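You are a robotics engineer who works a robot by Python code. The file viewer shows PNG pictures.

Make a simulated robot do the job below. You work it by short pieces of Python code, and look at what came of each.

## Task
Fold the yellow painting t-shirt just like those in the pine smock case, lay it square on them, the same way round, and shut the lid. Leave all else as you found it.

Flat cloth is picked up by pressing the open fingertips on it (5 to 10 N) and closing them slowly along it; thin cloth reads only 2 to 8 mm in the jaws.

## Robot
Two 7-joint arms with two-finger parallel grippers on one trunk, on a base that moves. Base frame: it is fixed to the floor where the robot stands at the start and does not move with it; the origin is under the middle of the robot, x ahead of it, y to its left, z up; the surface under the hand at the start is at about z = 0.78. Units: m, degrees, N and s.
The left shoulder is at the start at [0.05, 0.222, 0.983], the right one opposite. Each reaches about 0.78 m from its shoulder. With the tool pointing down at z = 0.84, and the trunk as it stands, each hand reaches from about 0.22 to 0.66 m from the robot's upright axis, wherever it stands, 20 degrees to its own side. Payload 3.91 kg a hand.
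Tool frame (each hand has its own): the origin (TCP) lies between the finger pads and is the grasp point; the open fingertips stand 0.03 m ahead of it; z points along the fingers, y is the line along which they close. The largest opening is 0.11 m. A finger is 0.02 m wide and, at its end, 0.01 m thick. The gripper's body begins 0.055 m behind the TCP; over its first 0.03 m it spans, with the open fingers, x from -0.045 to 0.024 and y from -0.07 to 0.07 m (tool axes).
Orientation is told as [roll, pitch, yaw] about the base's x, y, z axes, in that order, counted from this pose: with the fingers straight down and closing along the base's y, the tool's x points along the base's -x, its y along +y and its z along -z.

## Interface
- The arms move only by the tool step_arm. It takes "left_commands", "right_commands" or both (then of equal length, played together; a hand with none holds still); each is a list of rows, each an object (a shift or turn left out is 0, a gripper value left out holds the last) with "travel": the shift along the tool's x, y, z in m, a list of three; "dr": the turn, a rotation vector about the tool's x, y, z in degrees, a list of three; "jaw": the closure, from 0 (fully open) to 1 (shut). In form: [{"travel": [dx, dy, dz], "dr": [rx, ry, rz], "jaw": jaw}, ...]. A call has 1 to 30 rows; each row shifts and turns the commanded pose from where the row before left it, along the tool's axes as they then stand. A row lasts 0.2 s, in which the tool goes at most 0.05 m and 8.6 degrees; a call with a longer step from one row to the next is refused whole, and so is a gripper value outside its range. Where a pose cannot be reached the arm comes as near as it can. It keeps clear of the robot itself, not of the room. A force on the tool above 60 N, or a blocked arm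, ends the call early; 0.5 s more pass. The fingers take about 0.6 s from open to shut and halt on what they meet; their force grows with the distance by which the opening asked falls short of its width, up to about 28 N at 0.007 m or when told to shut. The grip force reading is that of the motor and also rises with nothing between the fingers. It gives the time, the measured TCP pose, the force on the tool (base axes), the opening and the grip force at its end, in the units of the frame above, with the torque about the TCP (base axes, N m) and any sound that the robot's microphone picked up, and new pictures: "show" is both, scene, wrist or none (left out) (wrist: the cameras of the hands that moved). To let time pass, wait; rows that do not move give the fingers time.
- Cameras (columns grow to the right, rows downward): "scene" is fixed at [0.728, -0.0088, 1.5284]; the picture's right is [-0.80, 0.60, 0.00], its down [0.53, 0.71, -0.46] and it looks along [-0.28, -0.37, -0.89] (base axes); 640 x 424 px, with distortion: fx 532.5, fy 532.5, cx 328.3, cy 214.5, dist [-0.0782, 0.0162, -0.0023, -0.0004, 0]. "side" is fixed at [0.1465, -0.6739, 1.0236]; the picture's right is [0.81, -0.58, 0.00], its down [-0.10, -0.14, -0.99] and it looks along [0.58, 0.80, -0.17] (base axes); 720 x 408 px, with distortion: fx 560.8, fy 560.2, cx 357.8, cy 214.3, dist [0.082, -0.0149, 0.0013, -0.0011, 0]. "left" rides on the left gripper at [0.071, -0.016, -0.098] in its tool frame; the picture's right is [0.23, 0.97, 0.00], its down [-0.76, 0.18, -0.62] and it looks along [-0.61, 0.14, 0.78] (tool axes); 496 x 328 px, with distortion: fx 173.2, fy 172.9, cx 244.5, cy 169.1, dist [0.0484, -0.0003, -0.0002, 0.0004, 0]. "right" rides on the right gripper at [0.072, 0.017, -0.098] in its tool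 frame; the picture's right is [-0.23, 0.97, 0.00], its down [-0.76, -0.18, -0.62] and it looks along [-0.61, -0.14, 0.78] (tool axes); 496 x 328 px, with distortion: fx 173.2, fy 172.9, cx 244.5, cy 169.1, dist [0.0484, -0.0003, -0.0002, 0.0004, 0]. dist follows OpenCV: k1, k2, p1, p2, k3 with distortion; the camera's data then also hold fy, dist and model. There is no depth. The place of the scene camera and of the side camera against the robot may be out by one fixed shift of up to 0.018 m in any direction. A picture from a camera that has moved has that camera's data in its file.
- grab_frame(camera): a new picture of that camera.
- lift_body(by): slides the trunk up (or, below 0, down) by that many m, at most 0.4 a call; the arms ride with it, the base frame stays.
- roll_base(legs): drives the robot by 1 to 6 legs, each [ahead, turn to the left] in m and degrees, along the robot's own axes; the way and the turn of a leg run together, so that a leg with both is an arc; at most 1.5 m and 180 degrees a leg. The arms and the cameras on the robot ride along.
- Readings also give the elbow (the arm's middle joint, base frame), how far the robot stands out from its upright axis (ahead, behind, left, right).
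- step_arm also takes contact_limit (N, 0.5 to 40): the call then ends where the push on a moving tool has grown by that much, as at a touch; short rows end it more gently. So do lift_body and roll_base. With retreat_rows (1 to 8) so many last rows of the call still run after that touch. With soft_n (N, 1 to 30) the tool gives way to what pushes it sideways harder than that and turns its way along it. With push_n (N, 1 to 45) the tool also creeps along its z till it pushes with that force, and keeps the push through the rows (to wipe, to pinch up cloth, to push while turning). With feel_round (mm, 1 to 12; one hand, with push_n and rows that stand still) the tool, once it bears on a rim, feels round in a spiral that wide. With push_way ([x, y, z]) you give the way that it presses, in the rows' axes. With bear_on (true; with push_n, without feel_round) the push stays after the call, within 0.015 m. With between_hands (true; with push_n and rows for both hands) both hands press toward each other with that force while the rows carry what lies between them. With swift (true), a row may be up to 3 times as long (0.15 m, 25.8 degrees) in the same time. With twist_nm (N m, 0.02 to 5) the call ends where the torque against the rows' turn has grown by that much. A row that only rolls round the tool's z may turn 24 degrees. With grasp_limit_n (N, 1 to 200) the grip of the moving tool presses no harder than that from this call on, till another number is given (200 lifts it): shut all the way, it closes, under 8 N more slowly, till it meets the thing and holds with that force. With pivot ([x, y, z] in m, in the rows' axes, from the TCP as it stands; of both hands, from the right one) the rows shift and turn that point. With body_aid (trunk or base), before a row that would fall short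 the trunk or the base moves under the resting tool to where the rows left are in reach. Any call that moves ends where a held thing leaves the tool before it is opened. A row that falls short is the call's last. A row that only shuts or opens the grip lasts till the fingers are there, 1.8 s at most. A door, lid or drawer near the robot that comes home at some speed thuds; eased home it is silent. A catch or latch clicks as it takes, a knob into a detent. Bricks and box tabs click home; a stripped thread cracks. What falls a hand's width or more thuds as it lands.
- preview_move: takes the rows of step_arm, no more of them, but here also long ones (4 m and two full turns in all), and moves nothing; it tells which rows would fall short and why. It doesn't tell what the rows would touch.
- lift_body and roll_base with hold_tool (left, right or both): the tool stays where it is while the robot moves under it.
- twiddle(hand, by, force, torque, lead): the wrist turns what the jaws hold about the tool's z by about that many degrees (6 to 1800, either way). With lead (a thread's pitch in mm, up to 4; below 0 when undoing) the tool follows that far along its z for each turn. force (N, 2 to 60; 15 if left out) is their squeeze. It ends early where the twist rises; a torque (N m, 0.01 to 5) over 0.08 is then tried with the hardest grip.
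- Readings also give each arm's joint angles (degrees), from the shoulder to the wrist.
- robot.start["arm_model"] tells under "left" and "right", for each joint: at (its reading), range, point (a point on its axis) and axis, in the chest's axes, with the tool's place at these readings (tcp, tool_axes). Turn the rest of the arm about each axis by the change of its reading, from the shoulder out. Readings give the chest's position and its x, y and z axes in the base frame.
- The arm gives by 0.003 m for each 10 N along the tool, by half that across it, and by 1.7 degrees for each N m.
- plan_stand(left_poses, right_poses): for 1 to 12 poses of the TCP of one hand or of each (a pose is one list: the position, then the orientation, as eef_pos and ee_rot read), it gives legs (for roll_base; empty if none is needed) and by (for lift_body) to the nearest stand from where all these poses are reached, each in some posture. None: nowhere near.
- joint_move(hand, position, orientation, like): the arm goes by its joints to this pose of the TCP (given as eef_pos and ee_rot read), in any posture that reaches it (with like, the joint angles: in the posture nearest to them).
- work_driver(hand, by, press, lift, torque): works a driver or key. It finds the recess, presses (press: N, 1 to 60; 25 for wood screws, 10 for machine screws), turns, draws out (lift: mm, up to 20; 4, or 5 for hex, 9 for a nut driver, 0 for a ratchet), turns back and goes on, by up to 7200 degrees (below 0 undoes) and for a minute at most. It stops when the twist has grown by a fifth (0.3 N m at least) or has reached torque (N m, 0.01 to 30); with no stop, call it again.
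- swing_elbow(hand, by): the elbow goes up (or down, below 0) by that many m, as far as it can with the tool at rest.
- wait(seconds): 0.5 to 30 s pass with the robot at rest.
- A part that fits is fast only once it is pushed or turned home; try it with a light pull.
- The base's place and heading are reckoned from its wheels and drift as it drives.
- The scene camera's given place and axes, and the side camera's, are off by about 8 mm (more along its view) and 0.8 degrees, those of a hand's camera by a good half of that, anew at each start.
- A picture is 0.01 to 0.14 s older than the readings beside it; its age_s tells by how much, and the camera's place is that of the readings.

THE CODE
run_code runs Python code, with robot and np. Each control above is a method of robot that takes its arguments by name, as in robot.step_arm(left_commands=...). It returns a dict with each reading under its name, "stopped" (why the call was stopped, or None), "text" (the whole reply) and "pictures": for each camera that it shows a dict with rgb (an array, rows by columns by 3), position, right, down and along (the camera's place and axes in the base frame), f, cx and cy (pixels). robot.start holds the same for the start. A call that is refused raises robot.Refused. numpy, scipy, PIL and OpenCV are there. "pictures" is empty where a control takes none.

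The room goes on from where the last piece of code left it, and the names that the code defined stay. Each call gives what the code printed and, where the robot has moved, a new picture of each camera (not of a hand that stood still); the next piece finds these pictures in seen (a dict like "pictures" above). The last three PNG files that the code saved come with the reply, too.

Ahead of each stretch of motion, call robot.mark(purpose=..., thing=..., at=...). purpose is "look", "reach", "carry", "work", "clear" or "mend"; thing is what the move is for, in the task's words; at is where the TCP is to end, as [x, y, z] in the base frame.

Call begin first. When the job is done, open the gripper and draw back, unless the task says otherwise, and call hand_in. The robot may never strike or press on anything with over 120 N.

Request:
begin()

```text
The code runs in /workdir/runs/start0.
clock: 0.0
left_eef_pos: [0.4015, 0.039, 0.9727]
left_ee_rot: [-0.1, 0.1, 0.0]
left_contact_force: [0.0, 0.0, 0.0]
left_ft_torque: [0.0, 0.0, 0.0]
left_finger_gap: 0.11
left_gripper_force: 0.1
left_joint angles: [105.9, 18.9, -75.7, 92.1, -73.3, 108.3, -102.3]
left_elbow: [0.325, 0.301, 1.067]
right_eef_pos: [0.381, -0.292, 1.0034]
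right_ee_rot: [0.1, 0.0, 0.0]
right_contact_force: [0.0, 0.0, 0.0]
right_ft_torque: [0.0, 0.0, 0.0]
right_finger_gap: 0.11
right_gripper_force: 0.2
right_joint angles: [-17.2, 133.2, 33.7, 102.3, -47.9, 89.9, -148.2]
right_elbow: [0.128, -0.431, 1.181]
trunk travel left (down, up): [-0.225, 0.257]
robot x, y, heading: [-0.0011, 0.0052, 0.2]
stands out: [0.45, 0.29, 0.36, 0.51]
chest position: [-0.0, 0.0, 0.983]
chest axes: [[1.0, 0.0, 0.0], [0.0, 1.0, 0.0], [0.0, 0.0, 1.0]]
at 0 s; pictures: scene, right, left, side
```

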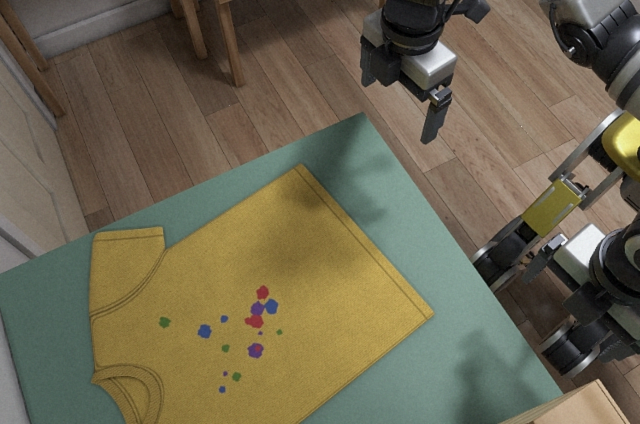

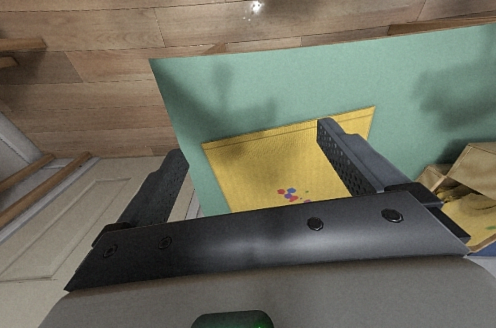

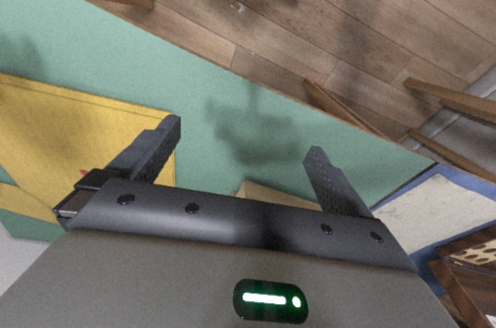

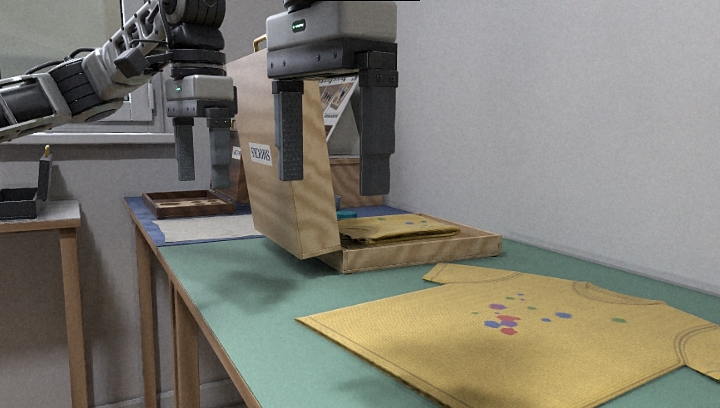

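```python
import cv2, numpy as np
from PIL import Image
print(robot.start.keys())
P=robot.start['pictures']
for k,v in P.items():
    print(k,{a:(b if a!='rgb' else b.shape) for a,b in v.items()})
def save(name,img,s=2,box=None):
    if box: img=img[box[1]:box[3],box[0]:box[2]]
    Image.fromarray(cv2.resize(np.ascontiguousarray(img),None,fx=s,fy=s,interpolation=cv2.INTER_CUBIC)).save(name)
save('a.png',P['side']['rgb'],5,(210,130,530,300))
save('b.png',P['scene']['rgb'],2)
save('c.png',P['right']['rgb'],3)
print(robot.start['arm_model'])
```

```text
dict_keys(['stopped', 'text', 'clock', 'left_eef_pos', 'left_ee_rot', 'left_contact_force', 'left_ft_torque', 'left_finger_gap', 'left_gripper_force', 'left_joint angles', 'left_elbow', 'right_eef_pos', 'right_ee_rot', 'right_contact_force', 'right_ft_torque', 'right_finger_gap', 'right_gripper_force', 'right_joint angles', 'right_elbow', 'trunk travel left (down, up)', 'robot x, y, heading', 'stands out', 'chest position', 'chest axes', 'pictures', 'arm_model'])
scene {'position': array([ 0.728 , -0.0088,  1.5284]), 'right': array([-0.7984,  0.6021,  0.    ]), 'down': array([ 0.5335,  0.7075, -0.4635]), 'along': array([-0.2791, -0.3701, -0.8861]), 'f': 532.5, 'cx': 328.3, 'cy': 214.5, 'fy': 532.5, 'dist': array([-0.0782,  0.0162, -0.0023, -0.0004,  0.    ]), 'model': 'radial', 'age_s': 0.047, 'rgb': (424, 640, 3)}
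right {'position': array([ 0.308 , -0.2754,  1.1018]), 'right': array([2.276e-01, 9.738e-01, 4.000e-04]), 'down': array([ 0.7606, -0.178 ,  0.6242]), 'along': array([ 0.608 , -0.1417, -0.7812]), 'f': 173.2, 'cx': 244.5, 'cy': 169.1, 'fy': 172.9, 'dist': array([ 0.0484, -0.0003, -0.0002,  0.0004,  0.    ]), 'model': 'radial', 'age_s': 0.023, 'rgb': (328, 496, 3)}
left {'position': array([0.3292, 0.0235, 1.0708]), 'right': array([-0.227 ,  0.9739, -0.001 ]), 'down': array([0.761 , 0.1781, 0.6238]), 'along': array([ 0.6078,  0.1409, -0.7816]), 'f': 173.2, 'cx': 244.5, 'cy': 169.1, 'fy': 172.9, 'dist': array([ 0.0484, -0.0003, -0.0002,  0.0004,  0.    ]), 'model': 'radial', 'age_s': 0.028, 'rgb': (328, 496, 3)}
side {'position': array([ 0.1465, -0.6739,  1.0236]), 'right': array([ 0.8119, -0.5839,  0.    ]), 'down': array([-0.0973, -0.1352, -0.986 ]), 'along': array([ 0.5757,  0.8005, -0.1666]), 'f': 560.8, 'cx': 357.8, 'cy': 214.3, 'fy': 560.2, 'dist': array([ 0.082 , -0.0149,  0.0013, -0.0011,  0.    ]), 'model': 'radial', 'age_s': 0.053, 'rgb': (408, 720, 3)}
{'left': {'at': [105.91, 18.95, -75.66, 92.09, -73.32, 108.3, -102.27], 'range': [[-66.0, 170.0], [-23.0, 147.0], [-147.0, 147.0], [2.0, 144.0], [-164.0, 164.0], [-115.0, 115.0], [-172.0, 172.0]], 'point': [[0.05, 0.1578, 0.0], [0.05, 0.2222, 0.0], [0.1312, 0.2512, 0.0231], [0.3254, 0.3006, 0.0836], [0.3623, 0.2209, 0.1181], [0.4017, 0.0392, 0.1797], [0.4017, 0.0392, 0.1247]], 'axis': [[0.0, -1.0, 0.0], [-0.2741, 0.0, 0.9617], [-0.9096, -0.3247, -0.2592], [0.3429, -0.2343, -0.9097], [-0.2014, 0.9276, -0.3148], [0.9773, 0.2117, -0.0016], [0.0014, 0.0011, 1.0]], 'slides': [False, False, False, False, False, False, False], 'tcp': [0.4015, 0.039, -0.0103], 'tool_axes': [[-1.0, 0.0008, 0.0014], [0.0008, 1.0, -0.0011], [-0.0014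, -0.0011, -1.0]]}, 'right': {'at': [-17.16, 133.23, 33.73, 102.33, -47.92, 89.85, -148.23], 'range': [[-66.0, 170.0], [-23.0, 147.0], [-147.0, 147.0], [2.0, 144.0], [-164.0, 164.0], [-115.0, 115.0], [-172.0, 172.0]], 'point': [[0.05, -0.1578, 0.0], [0.05, -0.2222, 0.0], [0.068, -0.2873, 0.0584], [0.1284, -0.4315, 0.1976], [0.2146, -0.3955, 0.2108], [0.381, -0.2923, 0.2104], [0.381, -0.2922, 0.1554]], 'axis': [[0.0, -1.0, 0.0], [-0.9555, 0.0, 0.2951], [0.2021, -0.7286, 0.6544], [-0.3517, 0.5696, 0.7428], [0.8498, 0.5271, -0.0019], [-0.5271, 0.8498, 0.001], [0.0, 0.0012, -1.0]], 'slides': [False, False, False, False, False, False, False], 'tcp': [0.381, -0.292, 0.0204], 'tool_axes': [[-1.0, -0.0008, 0.0], [-0.0008, 1.0, 0.0012], [0.0, 0.0012, -1.0]]}}
at 0 s; pictures: a.png, b.png, c.png
```

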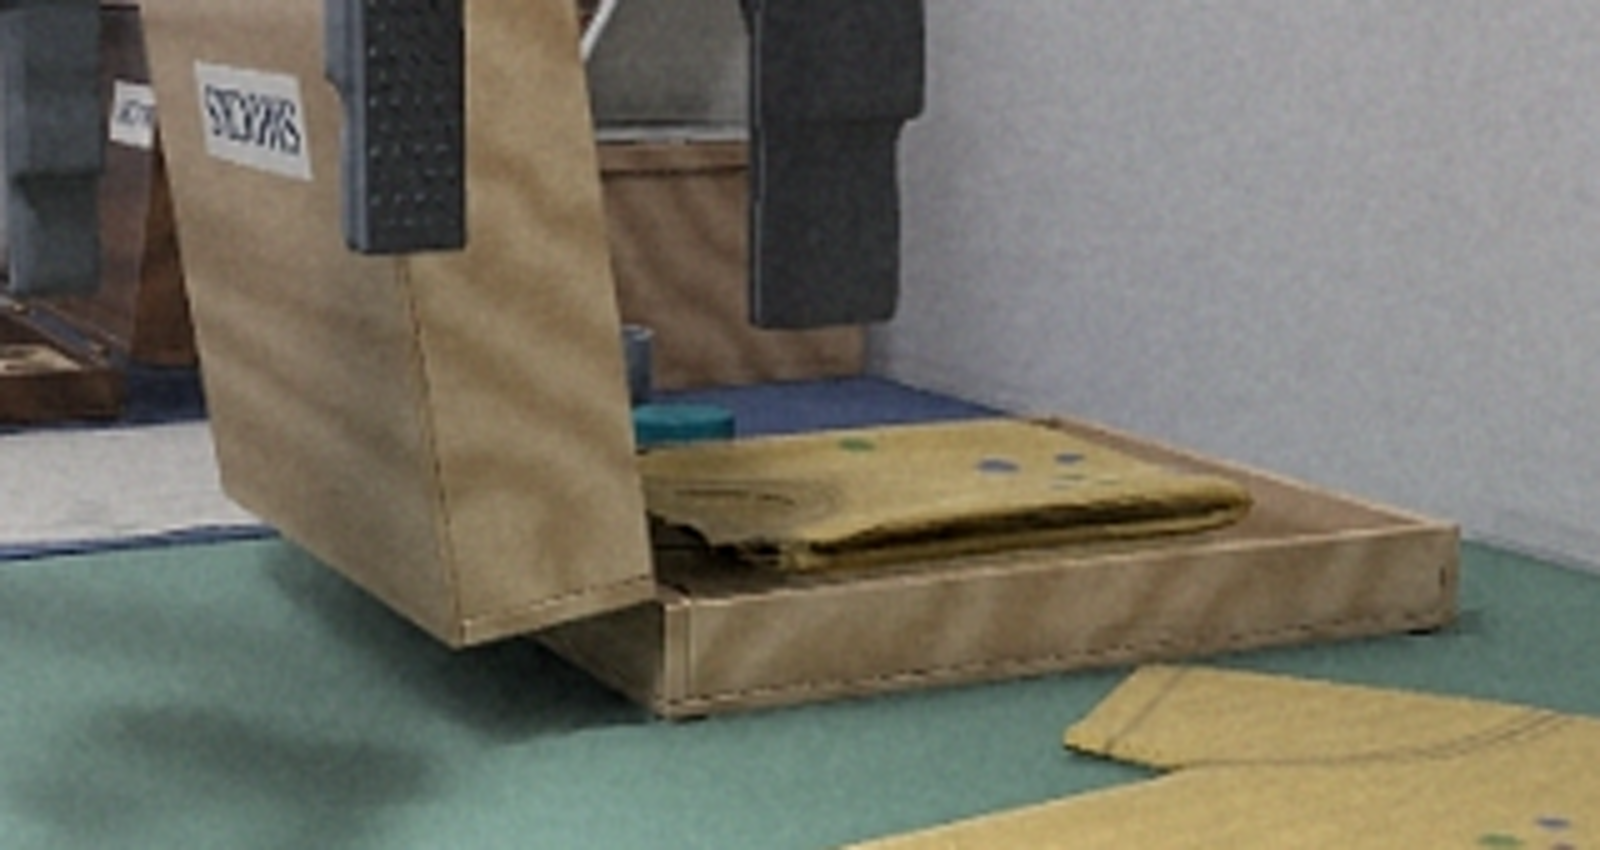

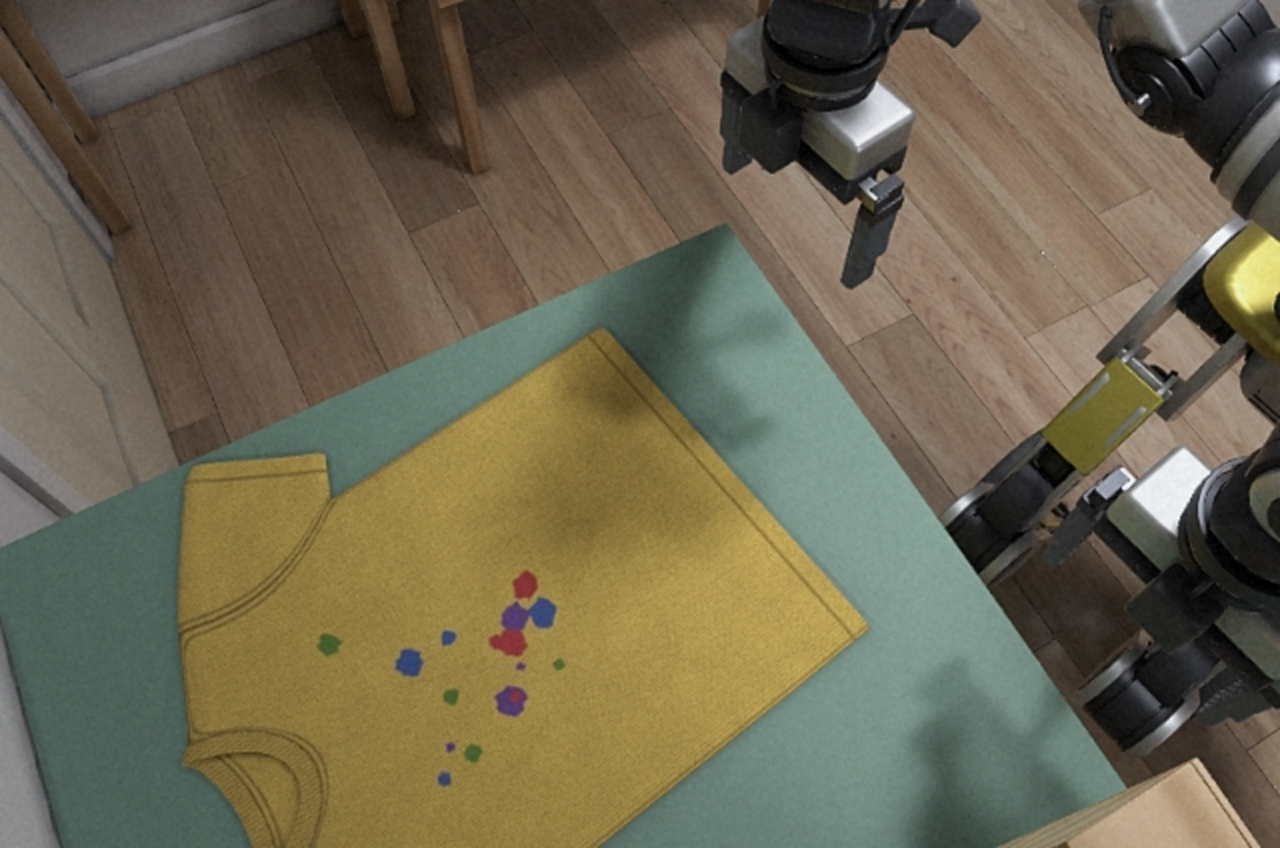

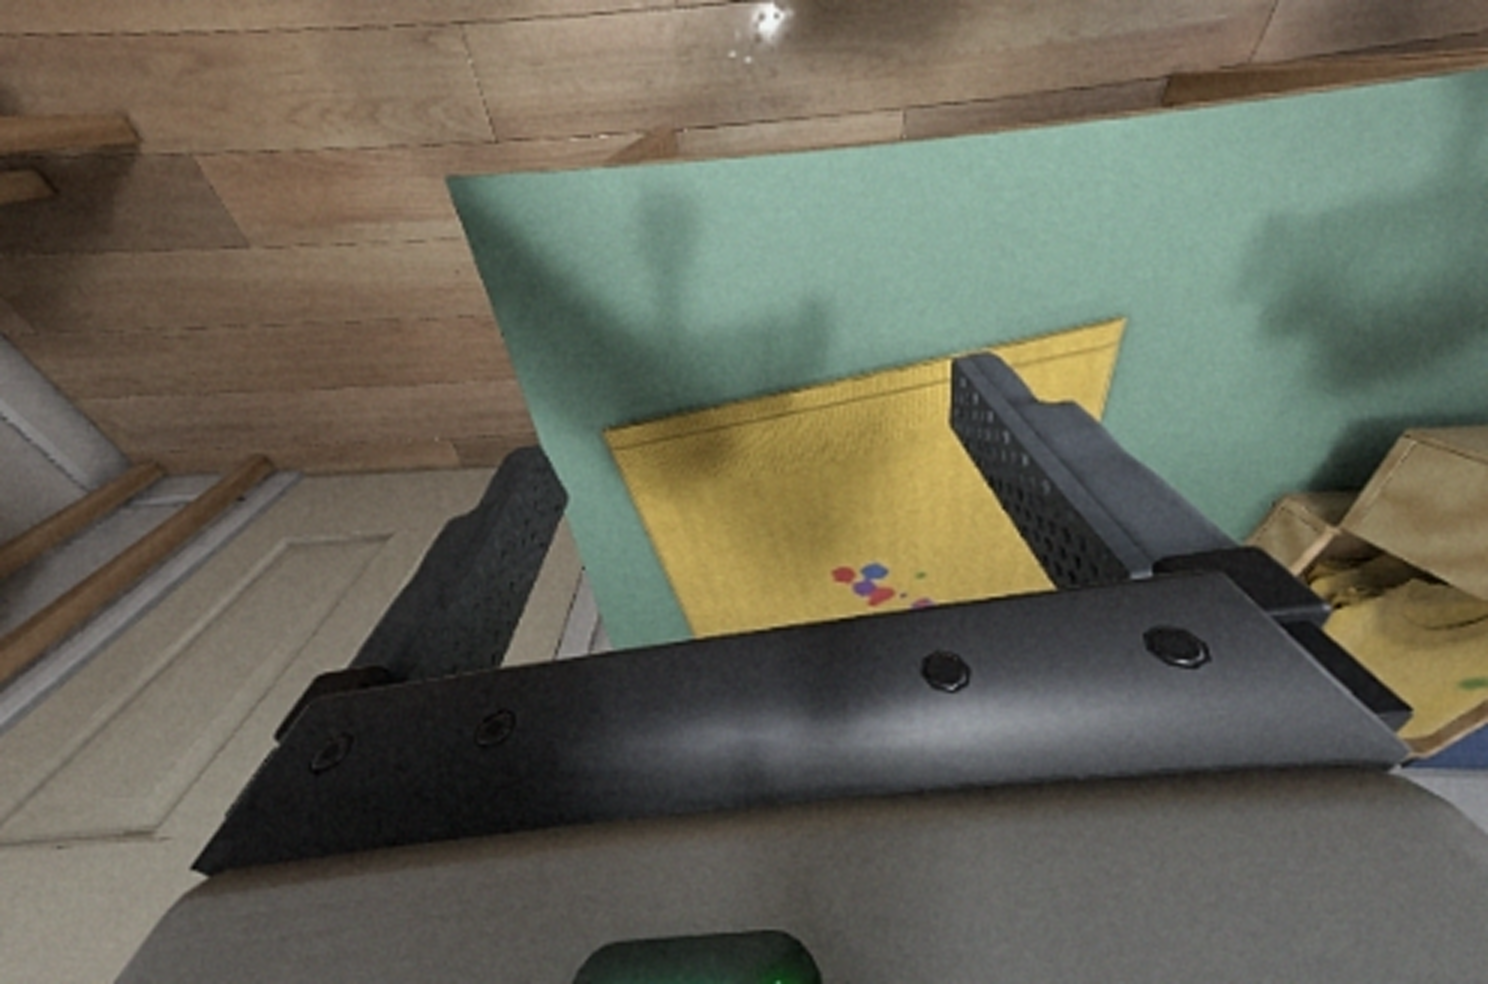

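```python
def Kmat(c): return np.array([[c['f'],0,c['cx']],[0,c.get('fy',c['f']),c['cy']],[0,0,1.]])
def Rm(c): return np.array([c['right'],c['down'],c['along']])
def ray(c,u,v):
    p=cv2.undistortPointsIter(np.array([[[u,v]]],float),Kmat(c),np.array(c['dist'],float),None,None,(3,50,1e-9))[0,0]
    d=Rm(c).T@np.array([p[0],p[1],1.]); return d/np.linalg.norm(d)
def onz(c,u,v,z=0.78):
    d=ray(c,u,v); o=np.array(c['position']); return o+d*(z-o[2])/d[2]
def proj(c,pts):
    pts=np.atleast_2d(np.array(pts,float)); q=(pts-np.array(c['position']))@Rm(c).T
    return cv2.projectPoints(q.reshape(-1,1,3),np.zeros(3),np.zeros(3),Kmat(c),np.array(c['dist'],float))[0].reshape(-1,2)
def tri(obs):
    A=np.zeros((3,3));b=np.zeros(3)
    for c,u,v in obs:
        d=ray(c,u,v);M=np.eye(3)-np.outer(d,d);A+=M;b+=M@np.array(c['position'])
    p=np.linalg.solve(A,b)
    return p,[float(np.linalg.norm(np.cross(p-np.array(c['position']),ray(c,u,v)))) for c,u,v in obs]
def ortho(c,x0,x1,y0,y1,z=0.78,res=0.001,grid=True):
    # picture: up = +x, left = +y
    xs=np.arange(x1,x0,-res); ys=np.arange(y1,y0,-res)
    X,Y=np.meshgrid(xs,ys,indexing='ij')
    pts=np.stack([X.ravel(),Y.ravel(),np.full(X.size,z)],1)
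    q=(pts-np.array(c['position']))@Rm(c).T
    xn=q[:,0]/q[:,2];yn=q[:,1]/q[:,2];k1,k2,p1,p2,k3=c['dist'];r2=xn*xn+yn*yn
    f=1+k1*r2+k2*r2*r2
    u=(xn*f+2*p1*xn*yn+p2*(r2+2*xn*xn))*c['f']+c['cx']; v=(yn*f+p1*(r2+2*yn*yn)+2*p2*xn*yn)*c['fy']+c['cy']
    bad=(q[:,2]<0.01)|(r2>6); u[bad]=-10
    im=cv2.remap(c['rgb'],u.reshape(X.shape).astype(np.float32),v.reshape(X.shape).astype(np.float32),cv2.INTER_CUBIC)
    if grid:
        o=im.copy()
        for x in np.arange(np.ceil(x0*20)/20,x1,0.05):
            r=int(round((x1-x)/res)); cv2.line(o,(0,r),(im.shape[1],r),(255,255,255),1); cv2.putText(im,'%.2f'%x,(2,r-2),0,0.4,(255,0,0),1);cv2.putText(o,'%.2f'%x,(2,r-2),0,0.4,(255,0,0),1)
        for y in np.arange(np.ceil(y0*20)/20,y1,0.05):
            r=int(round((y1-y)/res)); cv2.line(o,(r,0),(r,im.shape[0]),(255,255,255),1); cv2.putText(im,'%.2f'%y,(r+2,12),0,0.4,(255,0,0),1);cv2.putText(o,'%.2f'%y,(r+2,12),0,0.4,(255,0,0),1)
        im=cv2.addWeighted(im,0.7,o,0.3,0)
    return im
np.set_printoptions(precision=4,suppress=True)
S=P['scene'];D=P['side']
Image.fromarray(ortho(S,0.2,1.1,-0.7,0.5)).save('a.png')
Image.fromarray(ortho(D,0.2,1.1,-0.7,0.5)).save('b.png')
print(tri([(S,433.5,314),(D,295,319),(P['right'],375.5,106.5)]))
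print(tri([(S,164.5,322),(D,619,321)]))
print(tri([(S,204.5,331),(D,563,315.5)]))
print(tri([(S,301,164),(P['right'],202,144)]))
```

```text
(array([ 0.4686, -0.0899,  0.7869]), [0.008408387474491635, 0.006106220487959608, 0.012453971044895474])
(array([ 0.7877, -0.3231,  0.7815]), [8.03079075292827e-05, 8.030790752926944e-05])
(array([ 0.7472, -0.276 ,  0.7826]), [0.0006758130130809283, 0.0006758130130808711])
(array([ 0.4726, -0.4134,  0.7837]), [0.00826286986678018, 0.008262869866780032])
at 0 s; pictures: a.png, b.png
```

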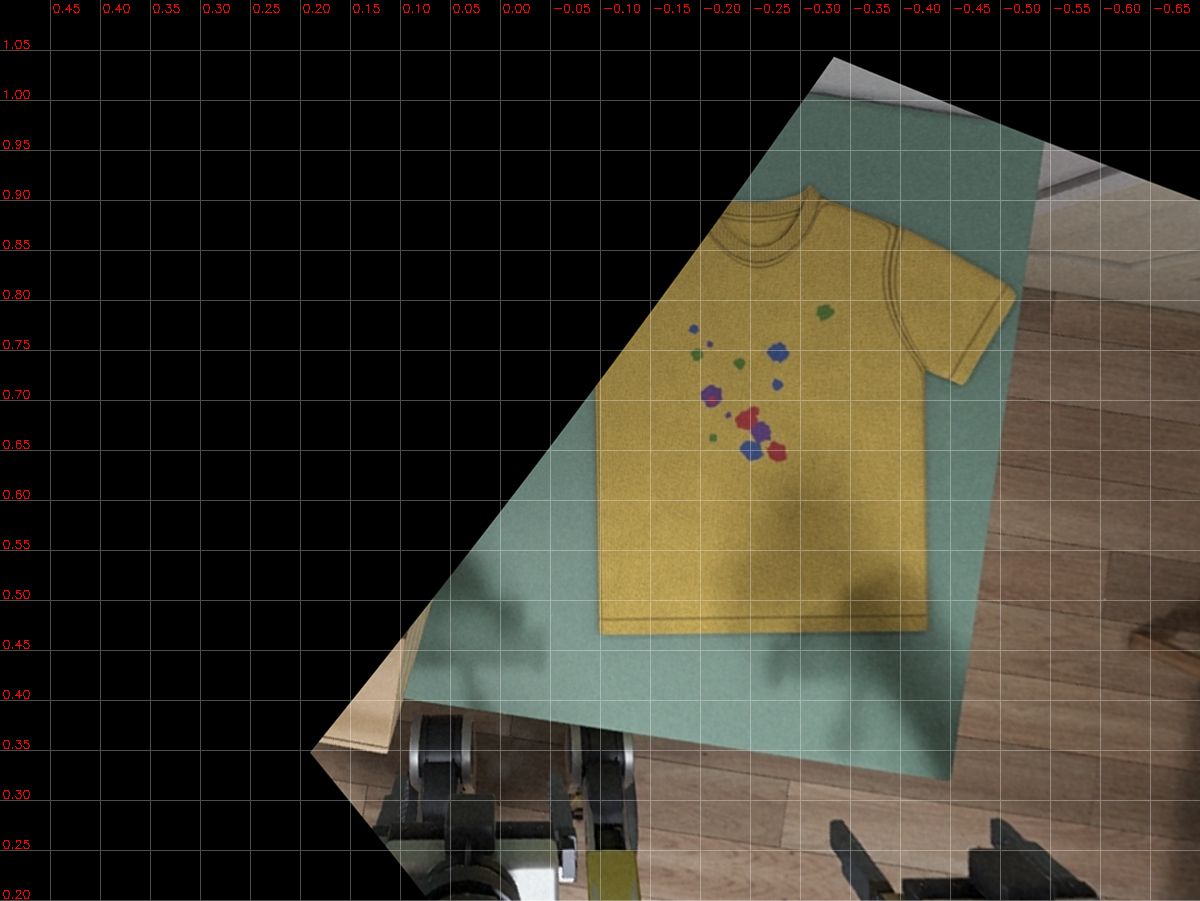

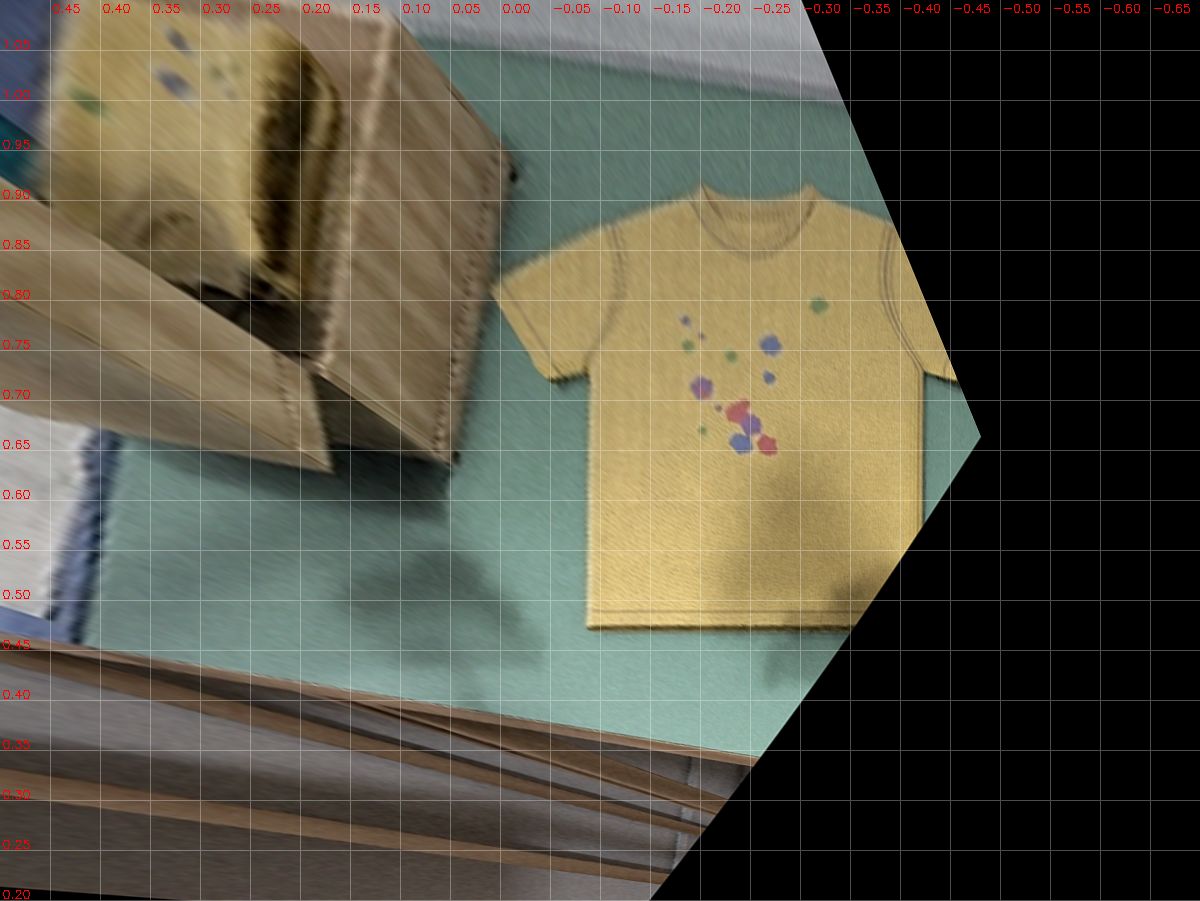

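```python
def avg(cam,n=12):
    ims=[];
    for i in range(n):
        r=robot.grab_frame(camera=cam); c=r['pictures'][cam]; ims.append(c['rgb'].astype(np.float32))
    c=dict(c); c['rgbf']=np.mean(ims,0); c['rgb']=np.clip(c['rgbf']+.5,0,255).astype(np.uint8); return c
D0=avg('side',16); R0=avg('right',12); L0=avg('left',8); S0=avg('scene',6)
def gam(im,g=0.7): return (255*(im/255.)**g).astype(np.uint8)
save('a.png',gam(D0['rgbf']),11,(330,200,480,260))
save('b.png',gam(R0['rgbf']),9,(396,130,496,270))
save('c.png',D0['rgb'],2.2)
```

```text
at 0 s; pictures: a.png, b.png, c.png
```

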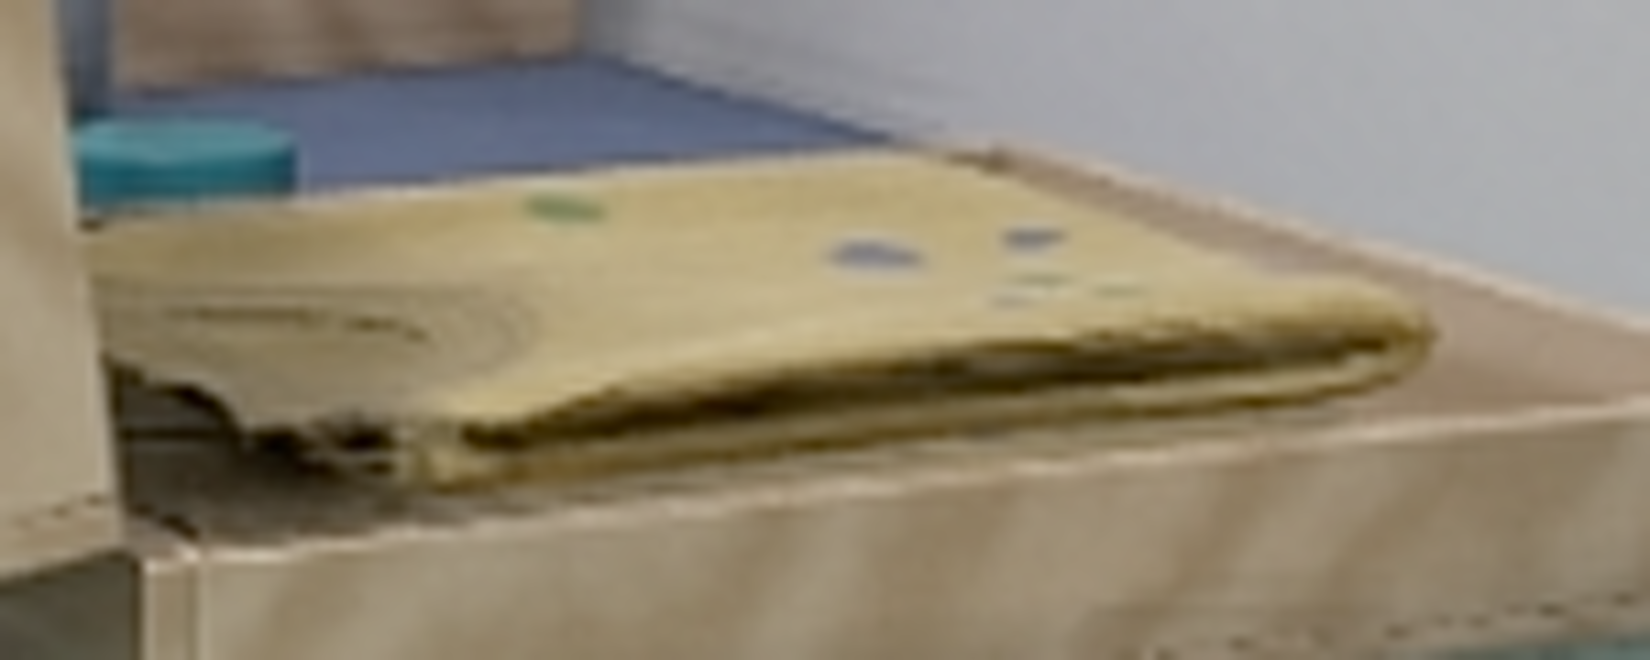

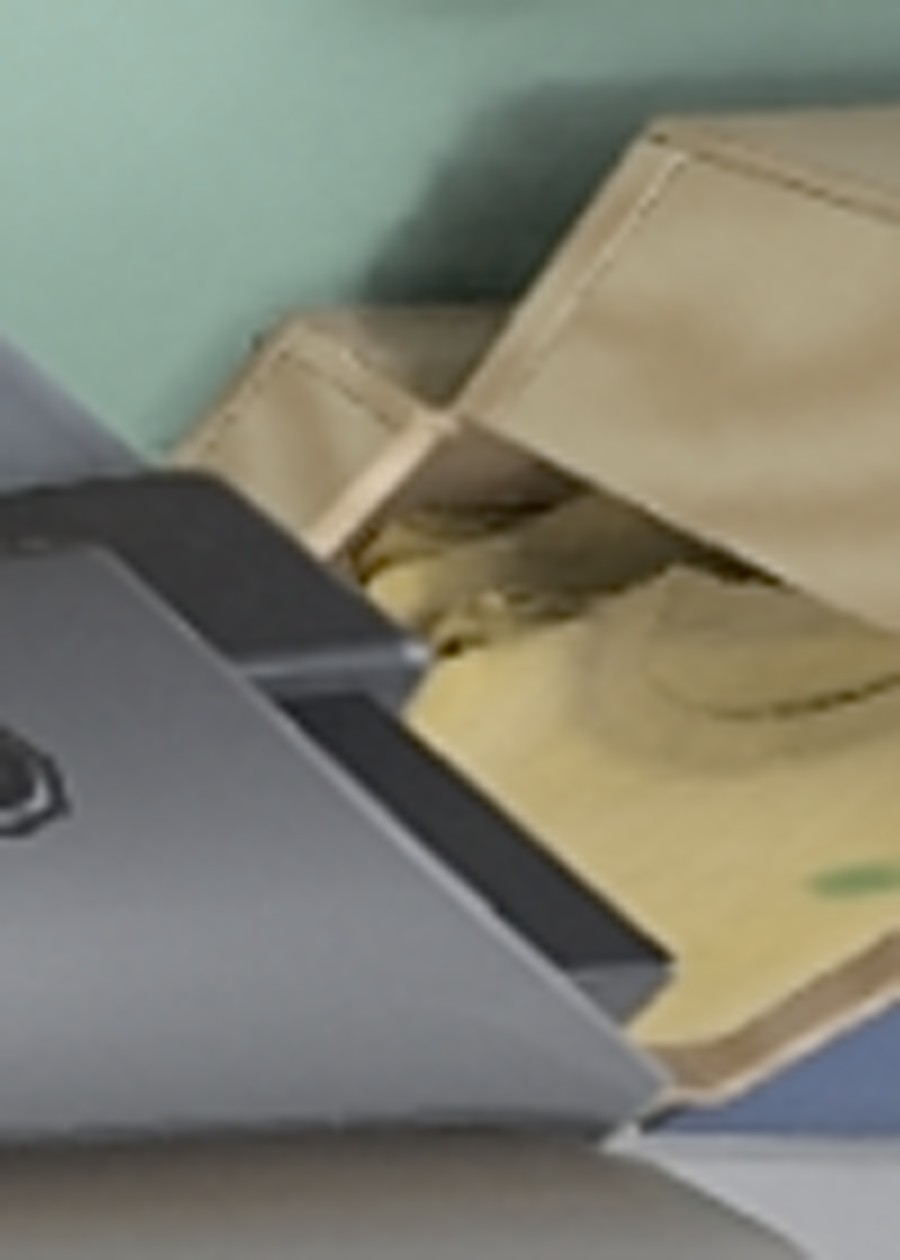

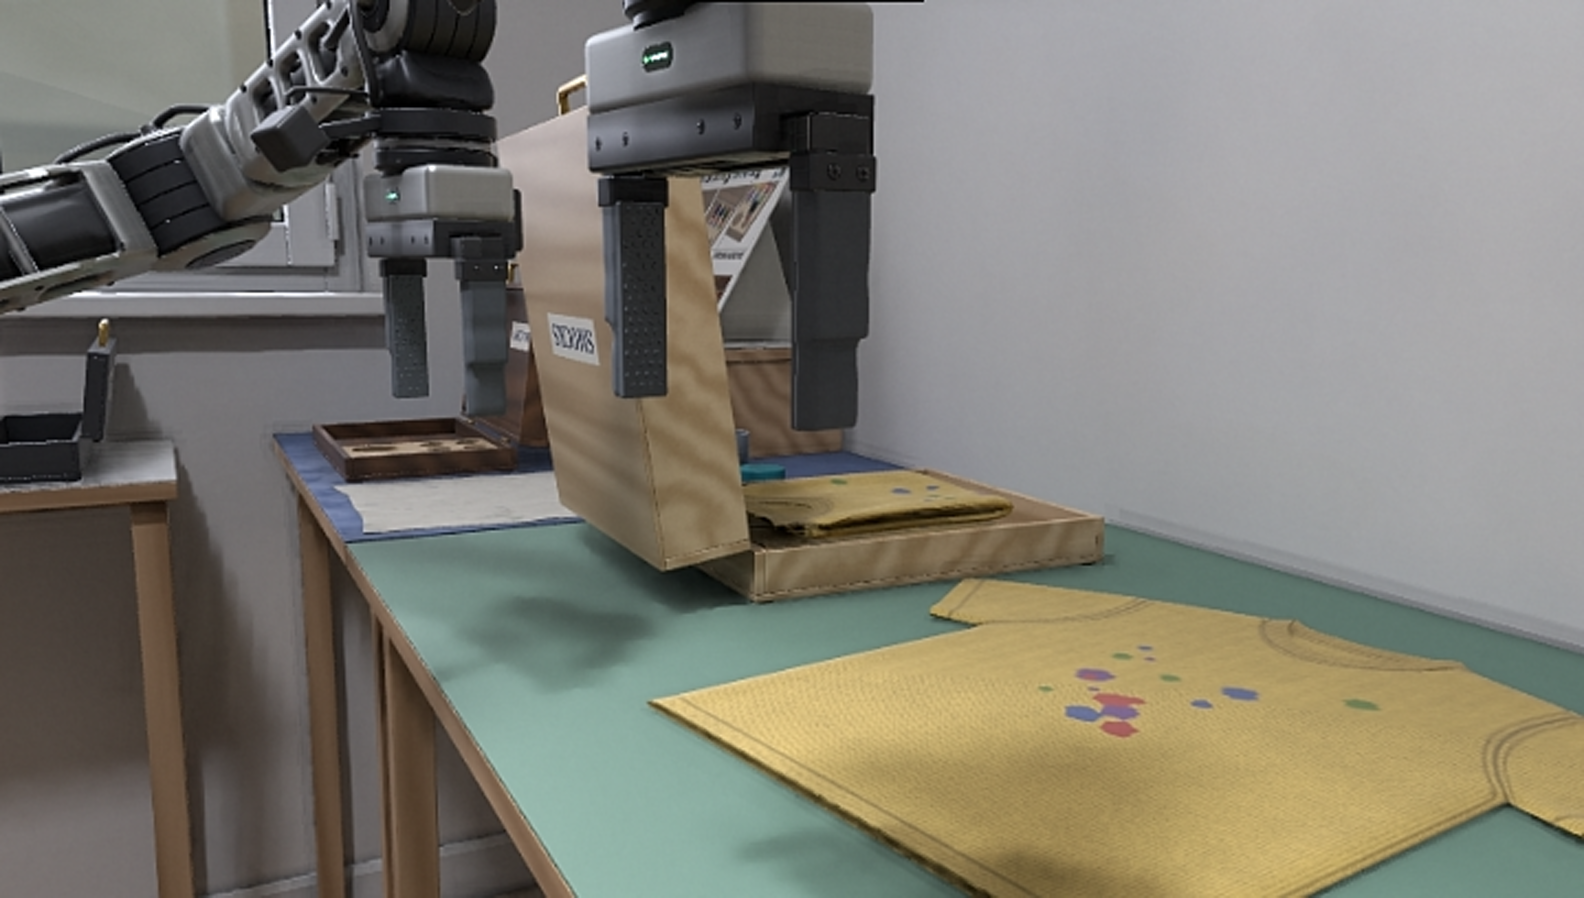

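```python
def g(u,v,s=11,o=(330,200)): return (o[0]+(u+.5)/s-.5,o[1]+(v+.5)/s-.5)
def ga(u,v): return g(u,v,5,(210,130))
# case base
for n,p in dict(nearR_bot=ga(662,716),farR_bot=ga(1458,622)).items(): print(n,onz(D0,*p,0.783))
for z in (0.815,0.82,0.825):
    print(z,[onz(D0,*p,z) for p in (ga(662,603),ga(1460,527),g(995,143))])
spots=dict(A=g(565,208),B=g(875,255),C=g(1033,238),D=g(1040,280),E=g(1120,291),G=g(1012,302))
tab=dict(A=(164.5,322),B=(204.5,331),C=(224,318.8),D=(225.5,348),E=(236.5,376.5),G=(222,389.5))
tabp={k:onz(S0,*v,0.783) for k,v in tab.items()}
print(tabp)
for z in (0.825,0.83,0.835,0.84,0.845,0.85):
    Q=np.array([onz(D0,*spots[k],z)[:2] for k in spots]); T=np.array([tabp[k][:2] for k in spots])
    q=Q-Q.mean(0);t=T-T.mean(0)
    a=np.sum((q[:,0]+1j*q[:,1])*np.conj(t[:,0]+1j*t[:,1]))/np.sum(t**2)
    print(z,abs(a),np.degrees(np.angle(a)),Q.mean(0),np.abs((q[:,0]+1j*q[:,1])-a*(t[:,0]+1j*t[:,1])))
Image.fromarray(ortho(D0,0.55,1.05,-0.05,0.45,z=0.84,res=0.0005)).save('a.png')
Image.fromarray(ortho(R0,0.55,1.05,-0.05,0.45,z=0.84,res=0.0005)).save('b.png')
```

```text
nearR_bot [0.6312 0.0431 0.783 ]
farR_bot [ 0.937 -0.019  0.783]
0.815 [array([0.6428, 0.06  , 0.815 ]), array([ 0.9483, -0.0088,  0.815 ]), array([0.9962, 0.2654, 0.815 ])]
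0.82 [array([0.6309, 0.0424, 0.82  ]), array([ 0.929 , -0.0247,  0.82  ]), array([0.9759, 0.2429, 0.82  ])]
0.825 [array([0.619 , 0.0248, 0.825 ]), array([ 0.9098, -0.0407,  0.825 ]), array([0.9555, 0.2204, 0.825 ])]
{'A': array([ 0.7875, -0.3224,  0.783 ]), 'B': array([ 0.7476, -0.2765,  0.783 ]), 'C': array([ 0.7155, -0.275 ,  0.783 ]), 'D': array([ 0.7365, -0.2378,  0.783 ]), 'E': array([ 0.7456, -0.1952,  0.783 ]), 'G': array([ 0.7711, -0.1922,  0.783 ])}
0.825 0.8067159823994604 170.8026767942635 [0.8611 0.1308] [0.0183 0.0144 0.0084 0.0141 0.0112 0.0115]
0.83 0.7864059123491219 170.8026767942635 [0.8431 0.1105] [0.0179 0.014  0.0082 0.0138 0.0109 0.0112]
0.835 0.7660958422987834 170.8026767942635 [0.8251 0.0902] [0.0174 0.0137 0.008  0.0134 0.0106 0.0109]
0.84 0.7457857722484433 170.8026767942635 [0.8072 0.07  ] [0.0169 0.0133 0.0078 0.0131 0.0103 0.0106]
0.845 0.7254757021981052 170.8026767942635 [0.7892 0.0497] [0.0165 0.013  0.0076 0.0127 0.0101 0.0103]
0.85 0.7051656321477667 170.8026767942635 [0.7712 0.0295] [0.016  0.0126 0.0074 0.0124 0.0098 0.01  ]
at 0 s; pictures: a.png, b.png
```

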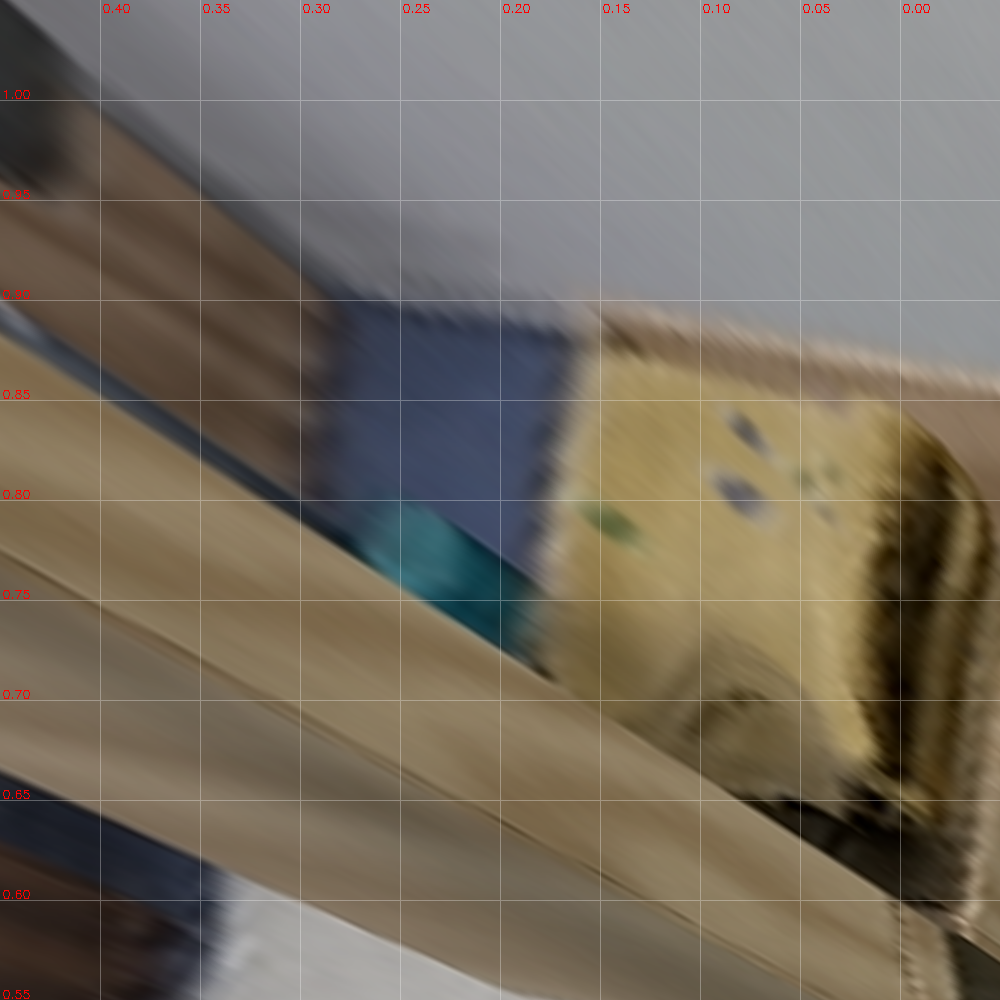

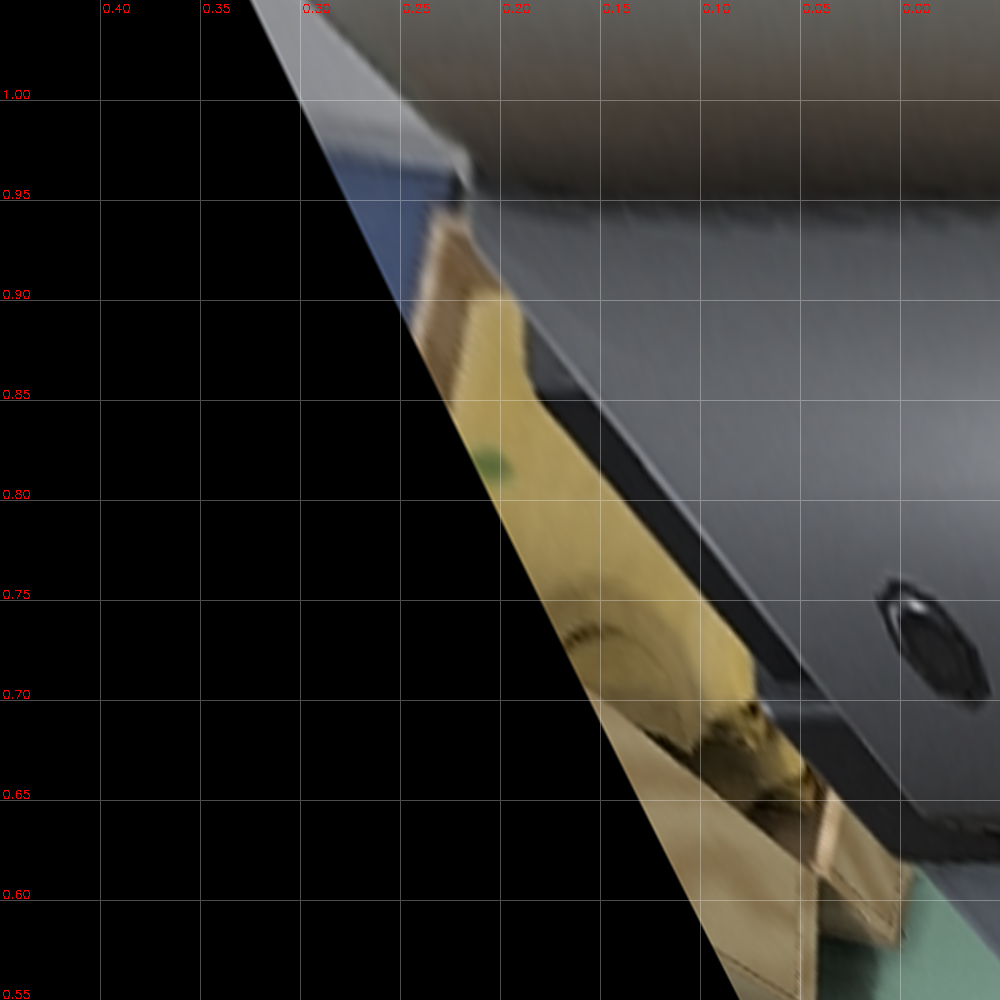

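```python
from scipy.spatial.transform import Rotation as Rot
R0tool=np.diag([-1.,1,-1])
def Rof(rpy): return Rot.from_euler('xyz',rpy,degrees=True).as_matrix()@R0tool
def rpyof(R): return Rot.from_matrix(R@R0tool.T).as_euler('xyz',degrees=True)
for x in (0.7,0.8,0.87,0.95,1.0,1.1):
    try:
        r=robot.plan_stand(left_poses=[[x,-0.2,0.81,0,0,0]])
        print(x,r if r is None else {k:v for k,v in r.items() if k!='pictures'})
    except Exception as e: print(x,'ERR',e)
save('a.png',gam(S0['rgbf']),4,(440,0,640,424))
```

```text
0.7 {'stopped': None, 'text': 'legs: [[0.0, -18.4], [0.2372, 0.0], [0.0, -11.6]]\nby: -0.1', 'legs': [[0.0, -18.4], [0.2372, 0.0], [0.0, -11.6]], 'by': -0.1}
0.8 {'stopped': None, 'text': 'legs: [[0.0, -26.6], [0.1677, 0.0], [0.0, -33.4]]\nby: 0.0', 'legs': [[0.0, -26.6], [0.1677, 0.0], [0.0, -33.4]], 'by': 0.0}
0.87 {'stopped': None, 'text': 'legs: [[0.0, -18.4], [0.2372, 0.0], [0.0, -41.6]]\nby: -0.1', 'legs': [[0.0, -18.4], [0.2372, 0.0], [0.0, -41.6]], 'by': -0.1}
0.95 {'stopped': None, 'text': 'legs: [[0.0, -48.4], [0.9031, 0.0], [0.0, 48.4]]\nby: 0.0', 'legs': [[0.0, -48.4], [0.9031, 0.0], [0.0, 48.4]], 'by': 0.0}
1.0 {'stopped': None, 'text': 'legs: [[0.0, -48.4], [0.9031, 0.0], [0.0, 48.4]]\nby: 0.0', 'legs': [[0.0, -48.4], [0.9031, 0.0], [0.0, 48.4]], 'by': 0.0}
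1.1 {'stopped': None, 'text': 'legs: [[0.0, -48.4], [0.9031, 0.0], [0.0, 33.4]]\nby: 0.0', 'legs': [[0.0, -48.4], [0.9031, 0.0], [0.0, 33.4]], 'by': 0.0}
at 0 s; pictures: scene, side, a.png
```

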